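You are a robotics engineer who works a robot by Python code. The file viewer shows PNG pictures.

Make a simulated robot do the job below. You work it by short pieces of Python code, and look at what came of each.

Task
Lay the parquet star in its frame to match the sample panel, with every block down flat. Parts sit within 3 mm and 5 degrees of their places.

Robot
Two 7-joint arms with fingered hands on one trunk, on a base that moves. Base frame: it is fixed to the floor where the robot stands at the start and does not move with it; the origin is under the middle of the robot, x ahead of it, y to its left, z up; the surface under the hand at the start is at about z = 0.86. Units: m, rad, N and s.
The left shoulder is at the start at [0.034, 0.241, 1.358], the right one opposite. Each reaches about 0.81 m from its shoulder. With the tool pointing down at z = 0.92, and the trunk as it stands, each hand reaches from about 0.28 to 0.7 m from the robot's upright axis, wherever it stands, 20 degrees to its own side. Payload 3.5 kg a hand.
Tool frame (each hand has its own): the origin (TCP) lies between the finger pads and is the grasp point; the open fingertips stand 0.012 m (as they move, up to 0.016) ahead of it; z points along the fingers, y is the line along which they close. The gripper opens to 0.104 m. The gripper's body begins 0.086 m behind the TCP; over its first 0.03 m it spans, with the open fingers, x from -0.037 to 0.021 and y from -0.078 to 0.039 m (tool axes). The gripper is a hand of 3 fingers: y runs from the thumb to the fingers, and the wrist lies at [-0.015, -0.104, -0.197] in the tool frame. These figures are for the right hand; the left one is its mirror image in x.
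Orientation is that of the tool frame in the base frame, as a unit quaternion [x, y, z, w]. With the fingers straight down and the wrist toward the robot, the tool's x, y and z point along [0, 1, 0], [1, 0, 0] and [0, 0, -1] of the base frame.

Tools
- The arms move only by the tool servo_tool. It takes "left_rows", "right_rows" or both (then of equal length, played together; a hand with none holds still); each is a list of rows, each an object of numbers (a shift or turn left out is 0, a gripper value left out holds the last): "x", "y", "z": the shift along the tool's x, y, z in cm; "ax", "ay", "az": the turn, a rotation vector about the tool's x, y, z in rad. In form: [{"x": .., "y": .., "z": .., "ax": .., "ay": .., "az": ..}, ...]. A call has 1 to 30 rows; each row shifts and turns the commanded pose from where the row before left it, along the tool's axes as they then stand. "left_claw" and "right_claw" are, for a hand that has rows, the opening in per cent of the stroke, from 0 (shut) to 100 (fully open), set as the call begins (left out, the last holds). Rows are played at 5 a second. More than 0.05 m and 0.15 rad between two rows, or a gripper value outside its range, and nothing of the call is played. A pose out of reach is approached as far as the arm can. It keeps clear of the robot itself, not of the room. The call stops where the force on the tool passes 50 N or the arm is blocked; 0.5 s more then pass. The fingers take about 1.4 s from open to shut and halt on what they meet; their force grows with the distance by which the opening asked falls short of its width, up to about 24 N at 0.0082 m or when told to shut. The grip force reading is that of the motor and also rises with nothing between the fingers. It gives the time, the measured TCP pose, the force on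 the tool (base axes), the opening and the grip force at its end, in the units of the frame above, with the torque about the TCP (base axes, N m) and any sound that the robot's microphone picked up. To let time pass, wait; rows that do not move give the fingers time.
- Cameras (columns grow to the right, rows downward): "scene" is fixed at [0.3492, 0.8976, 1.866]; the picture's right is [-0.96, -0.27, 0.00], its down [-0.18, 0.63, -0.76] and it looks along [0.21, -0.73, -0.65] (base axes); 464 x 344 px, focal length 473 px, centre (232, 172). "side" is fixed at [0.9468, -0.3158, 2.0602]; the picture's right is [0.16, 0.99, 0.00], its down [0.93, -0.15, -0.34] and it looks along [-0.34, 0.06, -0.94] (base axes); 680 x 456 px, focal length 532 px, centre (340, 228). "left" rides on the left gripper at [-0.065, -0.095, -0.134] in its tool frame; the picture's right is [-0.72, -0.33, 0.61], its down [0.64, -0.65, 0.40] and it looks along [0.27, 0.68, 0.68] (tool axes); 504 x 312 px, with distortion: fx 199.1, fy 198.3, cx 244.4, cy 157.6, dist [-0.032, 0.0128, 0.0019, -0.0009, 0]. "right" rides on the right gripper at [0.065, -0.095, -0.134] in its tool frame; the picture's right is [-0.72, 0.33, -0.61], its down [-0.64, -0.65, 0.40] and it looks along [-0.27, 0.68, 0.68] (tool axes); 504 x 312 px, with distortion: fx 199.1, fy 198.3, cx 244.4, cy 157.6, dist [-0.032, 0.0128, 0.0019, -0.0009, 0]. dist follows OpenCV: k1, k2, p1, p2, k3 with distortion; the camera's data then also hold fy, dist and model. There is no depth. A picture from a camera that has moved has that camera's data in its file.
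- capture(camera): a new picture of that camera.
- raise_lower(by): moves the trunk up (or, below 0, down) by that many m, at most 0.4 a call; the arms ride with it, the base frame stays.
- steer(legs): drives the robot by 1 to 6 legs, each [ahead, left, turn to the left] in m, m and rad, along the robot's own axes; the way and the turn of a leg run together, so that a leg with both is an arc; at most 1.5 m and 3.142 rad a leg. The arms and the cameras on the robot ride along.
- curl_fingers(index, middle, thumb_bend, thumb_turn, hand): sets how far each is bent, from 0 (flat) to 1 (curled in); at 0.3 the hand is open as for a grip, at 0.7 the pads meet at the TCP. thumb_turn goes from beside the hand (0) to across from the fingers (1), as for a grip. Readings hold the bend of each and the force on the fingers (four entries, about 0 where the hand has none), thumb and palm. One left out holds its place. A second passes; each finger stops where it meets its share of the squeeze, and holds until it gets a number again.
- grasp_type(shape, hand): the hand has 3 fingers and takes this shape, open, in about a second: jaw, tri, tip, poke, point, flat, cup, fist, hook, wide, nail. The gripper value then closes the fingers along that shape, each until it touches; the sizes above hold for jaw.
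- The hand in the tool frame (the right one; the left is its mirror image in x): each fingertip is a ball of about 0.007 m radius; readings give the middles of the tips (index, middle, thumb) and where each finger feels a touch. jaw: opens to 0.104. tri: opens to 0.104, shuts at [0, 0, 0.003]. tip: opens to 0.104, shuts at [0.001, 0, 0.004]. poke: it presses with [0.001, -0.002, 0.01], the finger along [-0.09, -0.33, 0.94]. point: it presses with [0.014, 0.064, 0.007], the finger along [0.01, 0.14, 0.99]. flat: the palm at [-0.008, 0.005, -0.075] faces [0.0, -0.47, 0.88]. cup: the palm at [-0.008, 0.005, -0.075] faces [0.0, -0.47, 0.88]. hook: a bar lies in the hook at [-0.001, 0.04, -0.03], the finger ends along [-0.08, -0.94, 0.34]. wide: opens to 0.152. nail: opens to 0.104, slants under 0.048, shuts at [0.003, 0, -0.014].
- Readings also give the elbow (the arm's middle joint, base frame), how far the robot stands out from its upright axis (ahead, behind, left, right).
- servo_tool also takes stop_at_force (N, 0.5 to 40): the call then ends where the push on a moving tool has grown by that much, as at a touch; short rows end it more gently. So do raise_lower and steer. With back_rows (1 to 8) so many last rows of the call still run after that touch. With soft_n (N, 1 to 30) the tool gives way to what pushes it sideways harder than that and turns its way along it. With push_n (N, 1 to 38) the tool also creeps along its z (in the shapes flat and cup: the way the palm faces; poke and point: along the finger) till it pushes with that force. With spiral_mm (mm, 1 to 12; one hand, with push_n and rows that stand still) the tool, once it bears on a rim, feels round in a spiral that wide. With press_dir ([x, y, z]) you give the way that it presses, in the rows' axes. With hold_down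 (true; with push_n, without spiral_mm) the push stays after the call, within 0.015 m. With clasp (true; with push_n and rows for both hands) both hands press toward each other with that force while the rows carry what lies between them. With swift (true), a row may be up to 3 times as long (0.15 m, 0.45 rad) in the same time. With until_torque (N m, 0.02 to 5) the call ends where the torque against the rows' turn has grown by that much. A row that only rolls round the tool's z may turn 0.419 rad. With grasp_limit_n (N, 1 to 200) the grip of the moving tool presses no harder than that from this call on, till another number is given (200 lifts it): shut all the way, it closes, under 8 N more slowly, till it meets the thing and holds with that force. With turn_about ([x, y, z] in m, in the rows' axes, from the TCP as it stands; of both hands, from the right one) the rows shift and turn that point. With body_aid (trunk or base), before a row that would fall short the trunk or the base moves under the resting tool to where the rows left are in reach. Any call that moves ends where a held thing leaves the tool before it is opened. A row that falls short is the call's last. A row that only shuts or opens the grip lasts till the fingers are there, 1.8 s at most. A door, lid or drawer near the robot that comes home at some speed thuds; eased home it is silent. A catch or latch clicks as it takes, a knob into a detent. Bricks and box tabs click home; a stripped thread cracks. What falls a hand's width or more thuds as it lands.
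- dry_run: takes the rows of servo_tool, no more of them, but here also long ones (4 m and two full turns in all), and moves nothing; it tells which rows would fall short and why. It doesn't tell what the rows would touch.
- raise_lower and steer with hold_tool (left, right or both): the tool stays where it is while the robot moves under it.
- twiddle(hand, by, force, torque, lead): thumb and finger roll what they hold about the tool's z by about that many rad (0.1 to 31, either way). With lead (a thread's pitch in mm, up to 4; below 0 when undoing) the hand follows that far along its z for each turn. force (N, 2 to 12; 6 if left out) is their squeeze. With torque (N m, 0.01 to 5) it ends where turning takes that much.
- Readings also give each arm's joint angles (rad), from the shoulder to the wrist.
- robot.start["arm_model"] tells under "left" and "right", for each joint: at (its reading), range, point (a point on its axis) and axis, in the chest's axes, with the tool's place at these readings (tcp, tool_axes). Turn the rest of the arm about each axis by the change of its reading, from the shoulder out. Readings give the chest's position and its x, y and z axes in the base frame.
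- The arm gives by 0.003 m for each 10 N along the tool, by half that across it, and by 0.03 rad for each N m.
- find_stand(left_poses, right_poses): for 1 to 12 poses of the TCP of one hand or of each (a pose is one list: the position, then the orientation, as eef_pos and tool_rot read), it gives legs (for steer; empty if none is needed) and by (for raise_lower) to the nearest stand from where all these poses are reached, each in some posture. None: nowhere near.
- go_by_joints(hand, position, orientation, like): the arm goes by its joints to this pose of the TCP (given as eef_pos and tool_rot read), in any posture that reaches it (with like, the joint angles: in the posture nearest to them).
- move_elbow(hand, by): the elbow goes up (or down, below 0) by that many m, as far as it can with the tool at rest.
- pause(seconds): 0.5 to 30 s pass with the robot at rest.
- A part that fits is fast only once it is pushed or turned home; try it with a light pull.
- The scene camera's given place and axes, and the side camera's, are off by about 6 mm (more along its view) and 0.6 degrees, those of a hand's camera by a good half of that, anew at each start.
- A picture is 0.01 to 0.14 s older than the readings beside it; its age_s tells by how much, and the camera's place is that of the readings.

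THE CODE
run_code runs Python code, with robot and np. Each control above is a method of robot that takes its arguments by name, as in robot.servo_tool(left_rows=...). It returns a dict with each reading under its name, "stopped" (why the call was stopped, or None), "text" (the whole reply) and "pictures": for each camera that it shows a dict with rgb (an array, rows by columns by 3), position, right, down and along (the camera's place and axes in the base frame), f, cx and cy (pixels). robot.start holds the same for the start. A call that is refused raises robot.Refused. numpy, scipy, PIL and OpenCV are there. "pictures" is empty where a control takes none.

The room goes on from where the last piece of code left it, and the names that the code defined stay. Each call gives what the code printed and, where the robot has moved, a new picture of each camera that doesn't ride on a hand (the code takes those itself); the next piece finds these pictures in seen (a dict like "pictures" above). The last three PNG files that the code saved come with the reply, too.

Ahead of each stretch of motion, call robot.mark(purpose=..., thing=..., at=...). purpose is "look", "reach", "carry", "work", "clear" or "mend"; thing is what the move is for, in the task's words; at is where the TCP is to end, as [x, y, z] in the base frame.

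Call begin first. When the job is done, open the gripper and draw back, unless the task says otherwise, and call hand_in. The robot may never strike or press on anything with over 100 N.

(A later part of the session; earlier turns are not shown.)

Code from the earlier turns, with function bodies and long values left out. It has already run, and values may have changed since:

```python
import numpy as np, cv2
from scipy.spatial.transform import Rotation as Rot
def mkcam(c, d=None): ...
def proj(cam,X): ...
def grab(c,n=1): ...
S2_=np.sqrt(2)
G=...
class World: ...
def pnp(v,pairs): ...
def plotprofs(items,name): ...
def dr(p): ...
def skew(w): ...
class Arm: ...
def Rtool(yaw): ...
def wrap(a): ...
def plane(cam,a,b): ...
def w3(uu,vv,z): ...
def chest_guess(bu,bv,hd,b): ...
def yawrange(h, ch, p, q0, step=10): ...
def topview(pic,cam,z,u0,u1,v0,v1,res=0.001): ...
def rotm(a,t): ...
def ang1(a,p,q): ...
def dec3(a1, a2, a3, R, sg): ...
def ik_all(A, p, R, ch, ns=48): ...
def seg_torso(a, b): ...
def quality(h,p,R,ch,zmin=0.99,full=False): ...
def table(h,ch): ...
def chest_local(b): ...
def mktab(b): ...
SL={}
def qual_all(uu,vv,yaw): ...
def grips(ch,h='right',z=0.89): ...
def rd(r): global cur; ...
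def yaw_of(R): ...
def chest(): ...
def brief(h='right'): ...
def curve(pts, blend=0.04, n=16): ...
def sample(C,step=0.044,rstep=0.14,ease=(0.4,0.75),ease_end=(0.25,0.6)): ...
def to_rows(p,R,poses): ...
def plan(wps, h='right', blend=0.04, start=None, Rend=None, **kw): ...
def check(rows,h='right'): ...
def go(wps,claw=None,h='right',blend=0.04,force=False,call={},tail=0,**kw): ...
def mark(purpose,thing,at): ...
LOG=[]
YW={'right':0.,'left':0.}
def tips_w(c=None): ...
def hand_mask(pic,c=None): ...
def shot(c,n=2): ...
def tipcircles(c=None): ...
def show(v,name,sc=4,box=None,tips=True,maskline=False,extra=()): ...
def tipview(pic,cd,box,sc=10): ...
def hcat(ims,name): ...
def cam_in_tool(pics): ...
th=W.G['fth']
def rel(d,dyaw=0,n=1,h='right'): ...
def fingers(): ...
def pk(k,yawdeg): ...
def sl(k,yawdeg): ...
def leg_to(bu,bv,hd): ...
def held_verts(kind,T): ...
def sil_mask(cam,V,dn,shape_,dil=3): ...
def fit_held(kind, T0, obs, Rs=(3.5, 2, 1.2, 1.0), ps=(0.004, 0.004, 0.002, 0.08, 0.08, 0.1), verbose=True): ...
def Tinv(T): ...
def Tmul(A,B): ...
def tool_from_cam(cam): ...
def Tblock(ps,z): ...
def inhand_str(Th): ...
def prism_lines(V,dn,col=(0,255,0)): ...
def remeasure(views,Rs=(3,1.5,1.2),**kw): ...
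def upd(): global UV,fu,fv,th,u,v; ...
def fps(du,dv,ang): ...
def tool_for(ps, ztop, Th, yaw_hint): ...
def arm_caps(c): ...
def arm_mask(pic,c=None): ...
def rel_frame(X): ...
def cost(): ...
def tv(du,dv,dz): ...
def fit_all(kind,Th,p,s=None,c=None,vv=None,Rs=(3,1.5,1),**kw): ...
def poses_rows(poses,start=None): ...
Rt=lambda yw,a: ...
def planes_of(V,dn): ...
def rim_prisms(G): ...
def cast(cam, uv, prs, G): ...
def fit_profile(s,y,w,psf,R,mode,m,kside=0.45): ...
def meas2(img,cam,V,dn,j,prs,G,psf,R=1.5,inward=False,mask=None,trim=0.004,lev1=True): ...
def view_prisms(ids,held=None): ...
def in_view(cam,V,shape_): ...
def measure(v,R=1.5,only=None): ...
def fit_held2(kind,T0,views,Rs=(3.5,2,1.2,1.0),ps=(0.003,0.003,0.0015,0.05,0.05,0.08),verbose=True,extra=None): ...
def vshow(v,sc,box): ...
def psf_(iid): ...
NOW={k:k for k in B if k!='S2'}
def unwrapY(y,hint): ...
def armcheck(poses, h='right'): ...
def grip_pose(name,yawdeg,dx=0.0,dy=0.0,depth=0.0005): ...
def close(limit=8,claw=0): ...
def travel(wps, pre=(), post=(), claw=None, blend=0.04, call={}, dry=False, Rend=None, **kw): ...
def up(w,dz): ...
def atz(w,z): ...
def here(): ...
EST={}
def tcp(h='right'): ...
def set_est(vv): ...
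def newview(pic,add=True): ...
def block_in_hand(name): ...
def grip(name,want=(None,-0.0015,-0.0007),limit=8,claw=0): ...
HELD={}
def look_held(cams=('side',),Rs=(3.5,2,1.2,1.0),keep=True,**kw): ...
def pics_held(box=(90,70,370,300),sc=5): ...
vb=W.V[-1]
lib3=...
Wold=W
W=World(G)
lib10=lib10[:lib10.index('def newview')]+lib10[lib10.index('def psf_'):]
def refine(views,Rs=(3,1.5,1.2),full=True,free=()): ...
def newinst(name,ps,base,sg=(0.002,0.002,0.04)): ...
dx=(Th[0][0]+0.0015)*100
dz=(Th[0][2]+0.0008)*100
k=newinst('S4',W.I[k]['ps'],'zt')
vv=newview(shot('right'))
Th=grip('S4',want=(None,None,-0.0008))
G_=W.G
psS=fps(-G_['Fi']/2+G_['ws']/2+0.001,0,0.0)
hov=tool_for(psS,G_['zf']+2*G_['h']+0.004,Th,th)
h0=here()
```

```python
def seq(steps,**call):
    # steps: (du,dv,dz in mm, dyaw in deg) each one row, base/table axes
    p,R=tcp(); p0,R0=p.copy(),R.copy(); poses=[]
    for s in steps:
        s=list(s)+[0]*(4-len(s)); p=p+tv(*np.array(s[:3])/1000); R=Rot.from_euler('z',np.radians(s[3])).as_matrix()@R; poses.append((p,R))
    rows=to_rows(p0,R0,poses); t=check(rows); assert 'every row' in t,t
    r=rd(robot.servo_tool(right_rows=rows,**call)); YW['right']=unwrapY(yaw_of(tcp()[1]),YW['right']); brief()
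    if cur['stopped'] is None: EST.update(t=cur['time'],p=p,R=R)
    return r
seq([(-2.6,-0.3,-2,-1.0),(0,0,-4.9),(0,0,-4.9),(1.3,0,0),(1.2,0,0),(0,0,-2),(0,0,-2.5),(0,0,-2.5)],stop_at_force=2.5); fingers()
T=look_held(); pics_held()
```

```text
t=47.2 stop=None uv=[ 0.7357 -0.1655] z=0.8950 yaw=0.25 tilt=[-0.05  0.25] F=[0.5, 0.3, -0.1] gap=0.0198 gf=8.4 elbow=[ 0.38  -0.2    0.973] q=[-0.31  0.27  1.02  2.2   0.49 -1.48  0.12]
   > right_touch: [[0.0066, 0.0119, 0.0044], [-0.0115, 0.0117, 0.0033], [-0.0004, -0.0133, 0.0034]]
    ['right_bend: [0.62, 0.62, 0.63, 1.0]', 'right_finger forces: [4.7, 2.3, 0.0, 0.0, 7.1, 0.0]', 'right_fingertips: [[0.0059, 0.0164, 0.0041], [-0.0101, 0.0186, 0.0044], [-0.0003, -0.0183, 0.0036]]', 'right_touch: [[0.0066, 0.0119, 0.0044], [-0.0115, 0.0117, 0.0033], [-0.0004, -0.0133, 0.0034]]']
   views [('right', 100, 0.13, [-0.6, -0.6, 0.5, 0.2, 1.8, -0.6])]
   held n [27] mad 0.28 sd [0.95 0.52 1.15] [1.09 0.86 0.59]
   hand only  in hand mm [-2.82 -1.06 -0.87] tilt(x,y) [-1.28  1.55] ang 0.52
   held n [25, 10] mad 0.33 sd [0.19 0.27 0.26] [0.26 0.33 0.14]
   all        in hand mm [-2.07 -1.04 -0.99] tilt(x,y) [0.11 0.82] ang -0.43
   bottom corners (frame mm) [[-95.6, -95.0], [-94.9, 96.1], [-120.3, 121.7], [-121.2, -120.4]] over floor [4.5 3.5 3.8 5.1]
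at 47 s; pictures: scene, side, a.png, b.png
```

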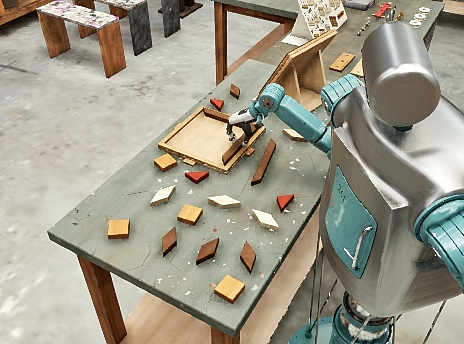

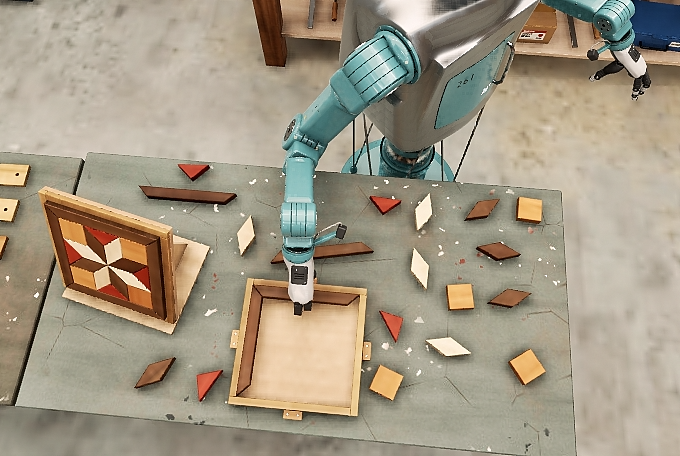

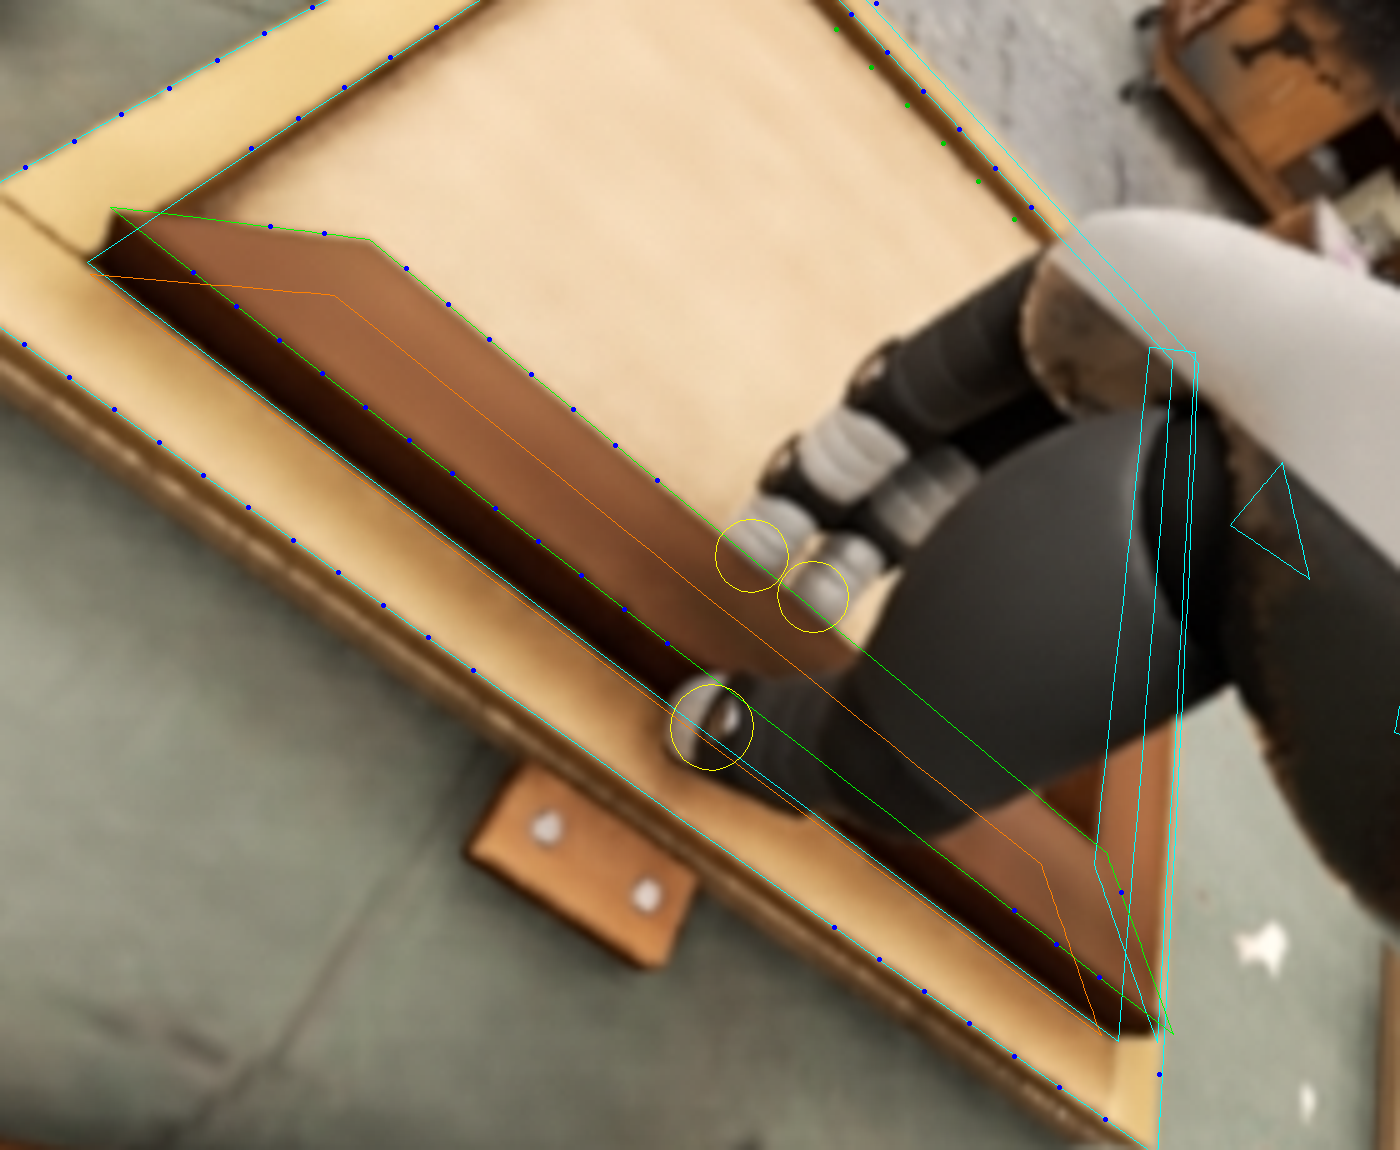

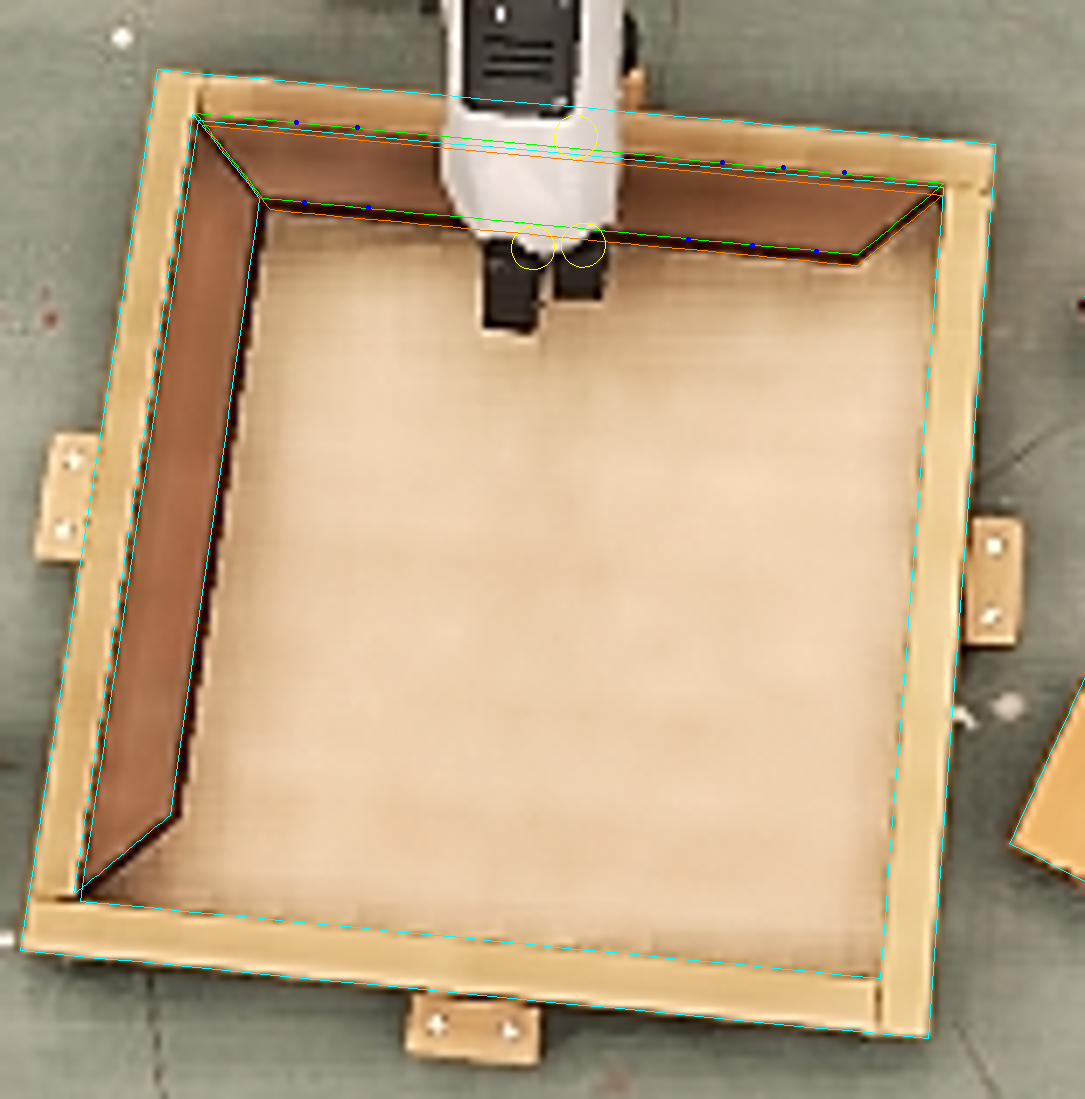

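```python
def release(claw):
    e=dict(EST) if EST.get('t')==cur['time'] else None
    rd(robot.servo_tool(right_rows=[dict(x=0.)],right_claw=claw)); brief(); fingers()
    if e: EST.update(e,t=cur['time'])
def after_release(guess,cams=('side',),free=(),Rs=(3,1.5,1.2),sg=(0.0015,0.0015,0.03)):
    k=newinst(HELD['name'],guess,'zf',sg); vv=newview(shot('right')); oth=[newview(shot(c)) for c in cams]
    refine([vv]+oth,Rs=Rs,free=[k]+list(free)); set_est(vv); HELD['views']=[vv]+oth; return k
def held_ps():
    T=Tmul(tcp(),HELD['Th']); c=T[0]-T[1][:,2]*W.G['h']/2; return np.r_[c[:2],np.arctan2(T[1][1,0],T[1][0,0])]
seq([(-0.7,-0.2,-0.9,0.1),(-0.7,0,-0.9,0.1)],stop_at_force=2.5); g0=held_ps()
mark('clear','border strip',tcp()[0]+[0,0,0.05]); release(32)
k=after_release(g0); print(rel_frame(W.verts(k)[0]).round(1).tolist(),W.G['Fi']*500); pics_held()
```

```text
t=47.8 stop=None uv=[ 0.7344 -0.1655] z=0.8946 yaw=0.25 tilt=[-0.14  0.18] F=[-0.7, -1.4, -0.2] gap=0.0198 gf=7.7 elbow=[ 0.38  -0.202  0.97 ] q=[-0.31  0.26  1.02  2.2   0.49 -1.47  0.12]
   > right_touch: [[0.0061, 0.0118, 0.0036], [-0.0116, 0.0126, 0.0036], [-0.0011, -0.014, 0.0036]]
t=49.1 stop=None uv=[ 0.7343 -0.1653] z=0.8945 yaw=0.25 tilt=[-0.05  0.25] F=[0.0, -0.1, -0.7] gap=0.0318 gf=0.1 elbow=[ 0.38  -0.202  0.97 ] q=[-0.31  0.26  1.02  2.2   0.49 -1.47  0.12]
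    ['right_bend: [0.57, 0.57, 0.58, 1.0]', 'right_finger forces: [0.0, 0.0, 0.1, 0.1, 0.1, 0.1]', 'right_fingertips: [[0.0067, 0.023, 0.0038], [-0.0104, 0.0242, 0.0036], [-0.0001, -0.0254, 0.0032]]']
   views [('right', 127, 0.09, [-0.2, -0.4, 0.3, -0.3, -0.7, -1.1]), ('side', 200, 0.09, '')]
    S4@4 [-108.19    0.47    0.1 ] sd [0.2  0.28 0.04]
[[-95.3, -95.1], [-95.6, 96.1], [-121.2, 121.5], [-120.7, -120.6]] 121.76479207975756
at 49 s; pictures: scene, side, a.png, b.png
```

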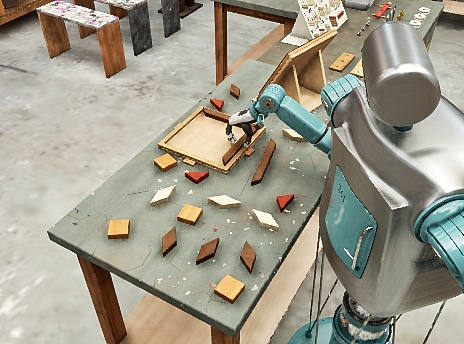

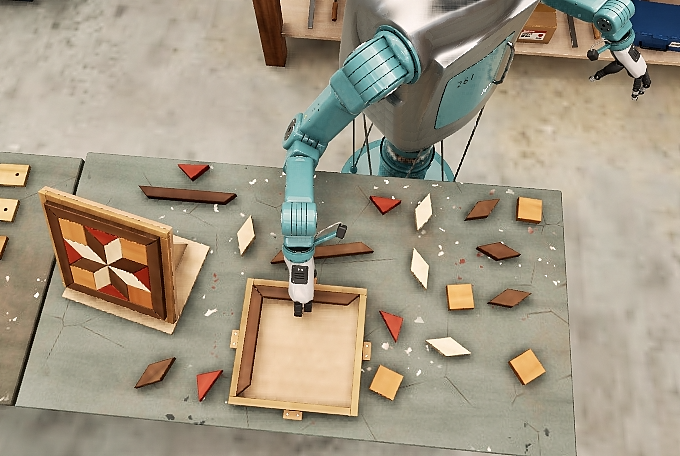

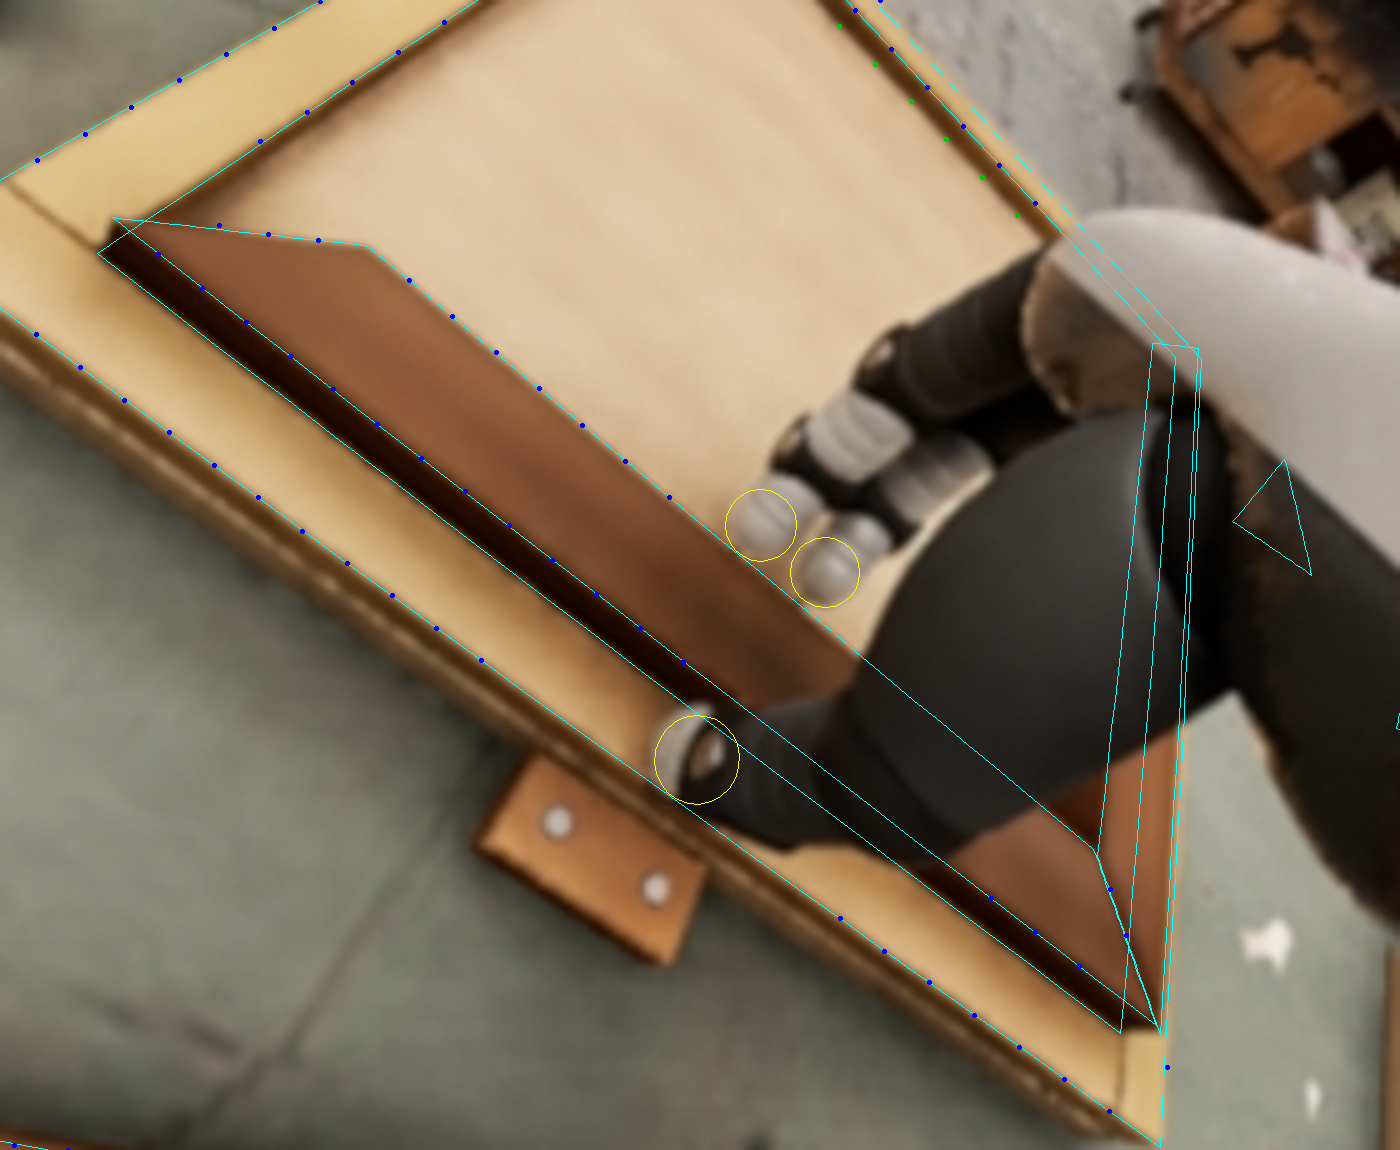

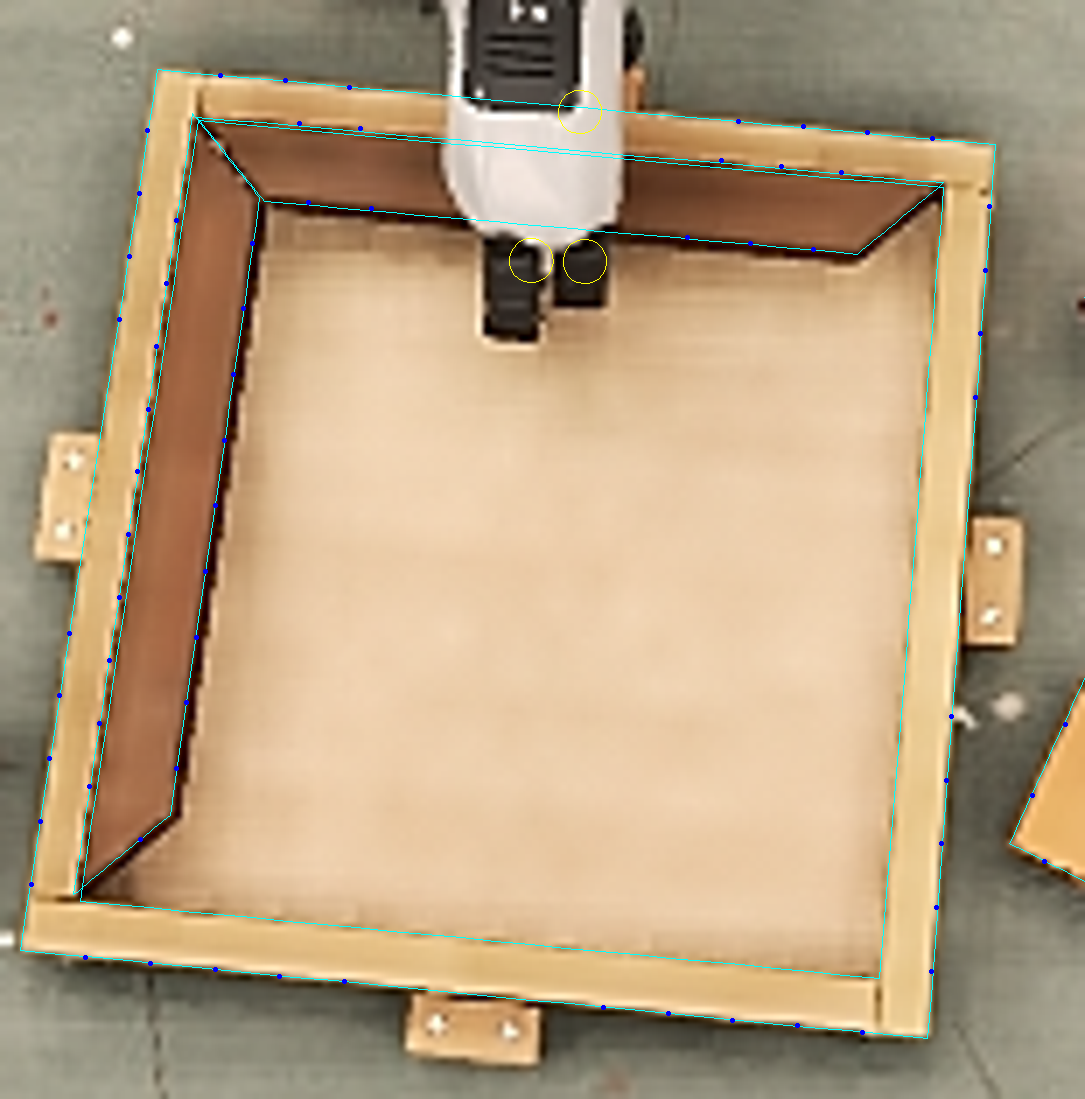

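```python
aN=0.056; wN=0.026; HN=aN*(1+1/S2_)
for n_,an in dict(f=0,l=90,n=180,r=-90).items():
    e=np.array([np.cos(np.radians(an)),np.sin(np.radians(an))])
    SL['S'+n_]=('S',*(e*(HN+wN/2)),np.radians(an+180)); SL['T'+n_]=('T',*(e*(HN-aN*(1-1/S2_))),np.radians(an+180))
for n_,(a,b) in dict(fl=(1,1),nl=(-1,1),nr=(-1,-1),fr=(1,-1)).items(): SL['Q'+n_]=('Q',a*(HN-aN/2),b*(HN-aN/2),0.)
for k_ in range(8):
    an=np.radians(22.5+45*k_); r_=aN*np.cos(np.pi/8); SL['d%d'%k_]=('D' if k_%2==0 else 'L',r_*np.cos(an),r_*np.sin(an),an)
SLOT={'S2':'Sr','S4':'Sn'}
NAME={'Q':'corner square','L':'light diamond','D':'dark diamond','T':'red triangle','S':'border strip'}
def fetch(name,yawdeg,dx,dy,claw,via=(),zt=0.935,dry=False,pre=((0,0,0.005),)):
    g=grip_pose(name,yawdeg,dx=dx,dy=dy,depth=0.0004); h0=here()
    if not dry: mark('reach',NAME[name[0]],g)
    r=travel([atz(h0,max(zt,h0[2]+0.03))]+list(via)+[atz(g,zt),up(g,0.016)],pre=pre,post=[up(g,0.005),g],claw=claw,blend=0.03,dry=dry)
    if r is None: return None
    vv=newview(shot('right')); oth=newview(shot('side')); refine([vv,oth],free=[NOW[name]]); set_est(vv); HELD['views']=[vv,oth]
    print('   ',inhand_str(block_in_hand(name))); return vv
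vv=fetch('Q2',8,0.001,0.001,68)
vshow(vv,5,(90,70,370,300)).save('a.png'); print(psf_('S4@4'),psf_('S2@1'))
```

```text
t=52.4 stop=None uv=[0.7034 0.1823] z=0.8765 yaw=8.01 tilt=[-0.09 -0.24] F=[0.4, 0.6, -0.6] gap=0.0727 gf=0.1 elbow=[ 0.465 -0.052  0.948] q=[ 0.22  0.21 -0.11  2.06 -0.23 -1.68  0.71]
   rows 14 miss mm [-0.59 -0.66 -2.95] yaw deg -0.17
   views [('right', 77, 0.19, [1.6, 0.1, -0.7, 3.0, -0.2, 0.4]), ('side', 206, 0.1, '')]
    Q2 [-139.74  349.82    8.28] sd [0.26 0.26 0.12]
    in hand mm [-0.33 -1.23 -1.17] tilt(x,y) [0.01 0.4 ] ang 0.14
[-108.339     0.4474    0.0838] [  -0.7415 -109.3123   89.9965]
at 52 s; pictures: scene, side, a.png
```

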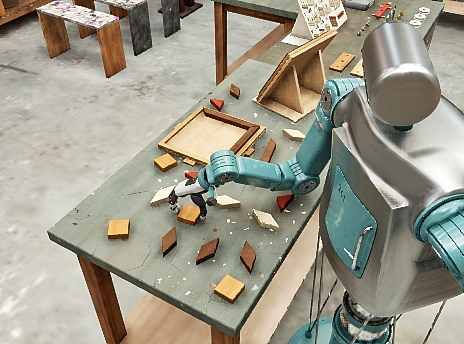

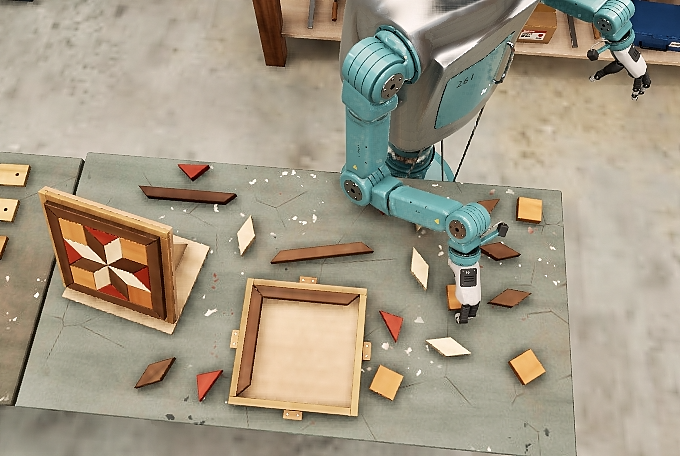

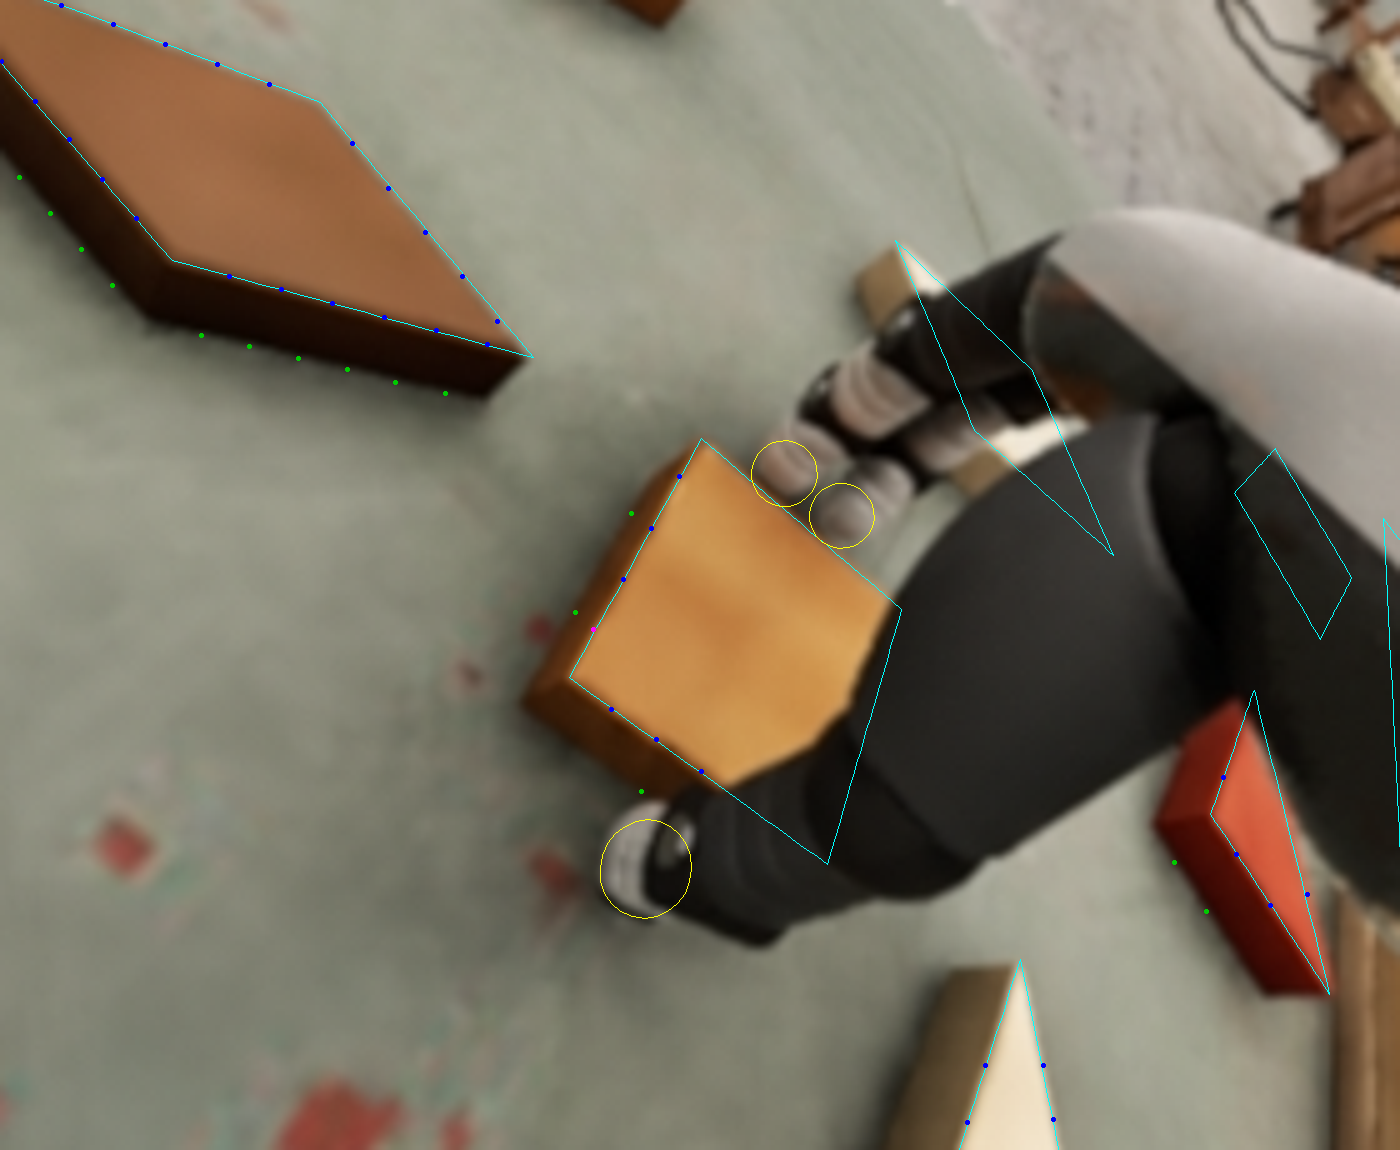

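```python
pic=vv['pic']; raw=dict(pic,**pic['raw']); print(tool_from_cam(mkcam(raw,W.CD['right']))[0],cur['right_eef_pos'],tcp()[0],pic['age_s'])
q=grab('right',1); print(tool_from_cam(mkcam(q,W.CD['right']))[0], np.abs(q['img']-pic['img']).mean())
print(cur['chest position'],LOG[-2]['chest position'])
```

```text
[0.7277 0.0001 0.8777] [0.7266, -0.0017, 0.8765] [ 0.7274 -0.0015  0.8786] 0.113
[0.7277 0.0001 0.8777] 4.766691
[0.2117, 0.0453, 1.2386] [0.2118, 0.0454, 1.2381]
at 52 s; pictures: none, as the robot has not moved
```

```python
lib14 = r'''
def hand_mask(pic,c=None,fing=True):
    cam=mkcam(pic,W.CD['right']); c=c or pic['cur']; T=proj(cam,tips_w(c)); m=np.zeros((312,504),np.uint8); I=lambda p:(int(round(p[0])),int(round(p[1])))
    cv2.fillPoly(m,[np.array([(293,116),(315,108),(345,116),(440,138),(504,143),(504,312),(403,312),(368,262),(332,214),(300,240),(275,252),(256,246),(250,220),(257,203),(272,168),(288,152)],np.int32)],1)
    if fing:
        k=T[0]+np.array([17,-17.]); cv2.line(m,I(T[0]),I(k),1,21); cv2.line(m,I(k),(298,133),1,28); cv2.line(m,I(T[1]),I(T[1]+[18,-16]),1,20); cv2.line(m,I(T[1]+[18,-16]),(305,150),1,24)
    cv2.line(m,I(T[2]+[0,-2]),I(T[2]+[12,2]),1,26); cv2.line(m,I(T[2]+[16,0]),(268,229),1,35)
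    return m>0
def grip_prior(Tt):
    # what the pick tells: height and level in the hand change little; faces lie at the felt touches
    z0=HELD['z0']; up0=HELD['up0']
    def f(T):
        Th=Tmul(Tinv(Tt),T); g=HELD['gc']; nz=Th[1][:,2]; z=Th[0][2]-(nz[0]*(g[0]-Th[0][0])+nz[1]*(g[1]-Th[0][1]))/nz[2]
        return np.r_[(z-z0)/0.0005,(nz[:2]-up0[:2])/np.radians([1.2,1.2])]
    return f
def measure_gripped():
    # block still flat on the table, fingers shut
    name=HELD['name']; T=Tmul(tcp(),HELD['Th']); k=newinst(name,[T[0][0],T[0][1],np.arctan2(T[1][1,0],T[1][0,0])],HELD.get('base','zt'),(0.0015,0.0015,0.06))
    vv=newview(shot('right')); vv['mask']=hand_mask(vv['pic'],fing=True); oth=newview(shot('side'))
    refine([vv,oth],free=[k],full=False); m0=vv['mask']; vv['mask']=hand_mask(vv['pic'],fing=False); measure(vv,1.2,only=[k]); vv['mask']=m0
    W.solve(views=[vv,oth],iters=3,freecam=False,freeG=[],insts=[k]); set_est(vv); W.V.pop()
    Th=block_in_hand(name); del NOW[name]; HELD.update(Th=Th,z0=Th[0][2],up0=Th[1][:,2].copy(),gc=Th[0][:2]*0,views=[vv,oth]); print('   gripped',inhand_str(Th)); return Th
def look_held(cams=('side',),Rs=(3.5,2,1.2,1.0),free=(),**kw):
    vv=newview(shot('right')); oth=[newview(shot(c),False) for c in cams]; kind=HELD['kind']; m1=vv['mask']; m0=hand_mask(vv['pic'],fing=False)
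    Tt=tool_from_cam(W.cam(vv)); vv['mask']=m0; T=fit_held2(kind,Tmul(Tt,HELD['Th']),[vv],Rs=Rs[:2],verbose=False,extra=grip_prior(Tt),**kw); Th=Tmul(Tinv(Tt),T)
    vv['mask']=m1
    for x in oth: x['held']=vv['held']
    refine([vv]+(oth if free else []),full=False,free=free); set_est(vv); vv['mask']=m0
    T=Tmul(tcp(),Th); T1=fit_held2(kind,T,[vv],Rs=Rs[1:],extra=grip_prior(tcp()),**kw); print('   hand only ',inhand_str(Tmul(Tinv(tcp()),T1)))
    T=fit_held2(kind,T1,[vv]+oth,Rs=Rs[1:],extra=grip_prior(tcp()),**kw) if oth else T1; vv['mask']=m1
    HELD['Th']=Tmul(Tinv(tcp()),T); HELD['T']=T; HELD['views']=[vv]+oth; print('   all       ',inhand_str(HELD['Th']))
    V,dn=held_verts(kind,T); print('   bottom corners (frame mm)',rel_frame(V+dn).round(1).tolist(),'over floor',((V[:,2]+dn[2]-W.G['zf'])*1000).round(1))
    return T
SYM={'Q':np.pi/2,'L':np.pi,'D':np.pi,'T':2*np.pi,'S':2*np.pi}
def slot_ps(slot,yawdeg,off=(0,0)):
    s=SL[slot]; Th=HELD['Th']; ang=np.arctan2(Th[1][0,0],Th[1][1,0]); m=SYM[s[0]]
    a=s[3]+m*np.round((np.radians(yawdeg)+ang-s[3])/m); return fps(s[1]+off[0]/1000,s[2]+off[1]/1000,a)
def carry(slot,yawdeg,off,via=(),zt=0.94,dry=False,gap=0.005):
    ps=slot_ps(slot,yawdeg,off); hov=tool_for(ps,W.G['zf']+2*W.G['h']+gap,HELD['Th'],th+np.radians(yawdeg)); h0=here(); HELD.update(slot=slot,yaw=yawdeg,off=off); SLOT[HELD['name']]=slot
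    if not dry: mark('carry',NAME[HELD['kind']],atz(hov,0.903))
    r=travel([atz(h0,zt)]+list(via)+[atz(hov,zt),hov],pre=[(0,0,0.004)],blend=0.03,ease_end=(0.15,0.4,0.75),dry=dry)
    if r is not None: fingers()
    return r
'''
open('lib14.py','w').write(lib14); exec(lib14)
Th=grip('Q2',want=(None,None,-0.0008)); Th=measure_gripped(); vshow(HELD['views'][0],6,(160,120,310,270)).save('c.png')
if carry('Qnr',0,(2.5,2.5)) is not None:
    T=look_held(); pics_held((140,100,370,300),6)
```

```text
before in hand mm [-0.33 -1.23 -1.17] tilt(x,y) [0.01 0.4 ] ang 0.14 fix [0. 0. 0.]
t=53.9 stop=None uv=[0.7034 0.1822] z=0.8764 yaw=8.01 tilt=[-0.09 -0.24] F=[-0.3, 0.1, -0.8] gap=0.0511 gf=8.1 elbow=[ 0.465 -0.052  0.948] q=[ 0.22  0.21 -0.11  2.06 -0.23 -1.68  0.71]
   > right_touch: [[0.0052, 0.0254, 0.004], [-0.0116, 0.0248, 0.004], [-0.0001, -0.0305, 0.0037]]
    ['right_bend: [0.52, 0.52, 0.49, 1.0]', 'right_finger forces: [2.3, 2.0, 0.0, 0.0, 4.2, 0.0]', 'right_fingertips: [[0.0057, 0.0312, 0.0039], [-0.0114, 0.0311, 0.0035], [-0.0003, -0.0364, 0.0031]]', 'right_touch: [[0.0052, 0.0254, 0.004], [-0.0116, 0.0248, 0.004], [-0.0001, -0.0305, 0.0037]]']
   views [('right', 78, 0.16, [0.7, 0.2, 0.1, 3.0, 0.6, -0.1]), ('side', 205, 0.11, '')]
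    Q2@1 [-141.42  349.8     8.06] sd [0.11 0.08 0.24]
   gripped in hand mm [-0.26 -3.2  -2.29] tilt(x,y) [-0.03  0.42] ang -0.09
t=57.3 stop=None uv=[ 0.781  -0.2341] z=0.9143 yaw=0.27 tilt=[-0.3  0.2] F=[0.8, 0.3, 0.2] gap=0.0499 gf=8.1 elbow=[ 0.424 -0.229  0.992] q=[-0.28  0.44  1.17  1.94  0.62 -1.46 -0.02]
   > right_touch: [[0.0059, 0.025, 0.0042], [-0.0108, 0.0257, 0.0038], [0.0003, -0.0298, 0.0029]]
   rows 15 miss mm [-0.16 -1.57  2.01] yaw deg 0.18
    ['right_bend: [0.52, 0.52, 0.5, 1.0]', 'right_finger forces: [4.1, 3.7, 0.1, 0.0, 7.9, 0.0]', 'right_fingertips: [[0.006, 0.03, 0.0033], [-0.0103, 0.0298, 0.0046], [-0.0003, -0.0364, 0.0031]]', 'right_touch: [[0.0059, 0.025, 0.0042], [-0.0108, 0.0257, 0.0038], [0.0003, -0.0298, 0.0029]]']
   views [('right', 137, 0.12, [0.4, -0.5, -0.1, 0.0, -0.1, -1.7])]
   held n [14] mad 0.50 sd [0.3  0.22 0.46] [0.46 0.55 0.37]
   hand only  in hand mm [-0.5  -2.65 -2.5 ] tilt(x,y) [-0.8   0.77] ang -1.30
   held n [14, 3] mad 0.55 sd [0.3  0.22 0.45] [0.46 0.55 0.36]
   all        in hand mm [-0.57 -2.56 -2.37] tilt(x,y) [-0.85  0.71] ang -1.27
   bottom corners (frame mm) [[-36.8, -94.2], [-36.0, -38.9], [-91.3, -38.0], [-92.2, -93.4]] over floor [24.3 24.8 25.6 25.2]
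at 57 s; pictures: scene, side, c.png, a.png, b.png
```

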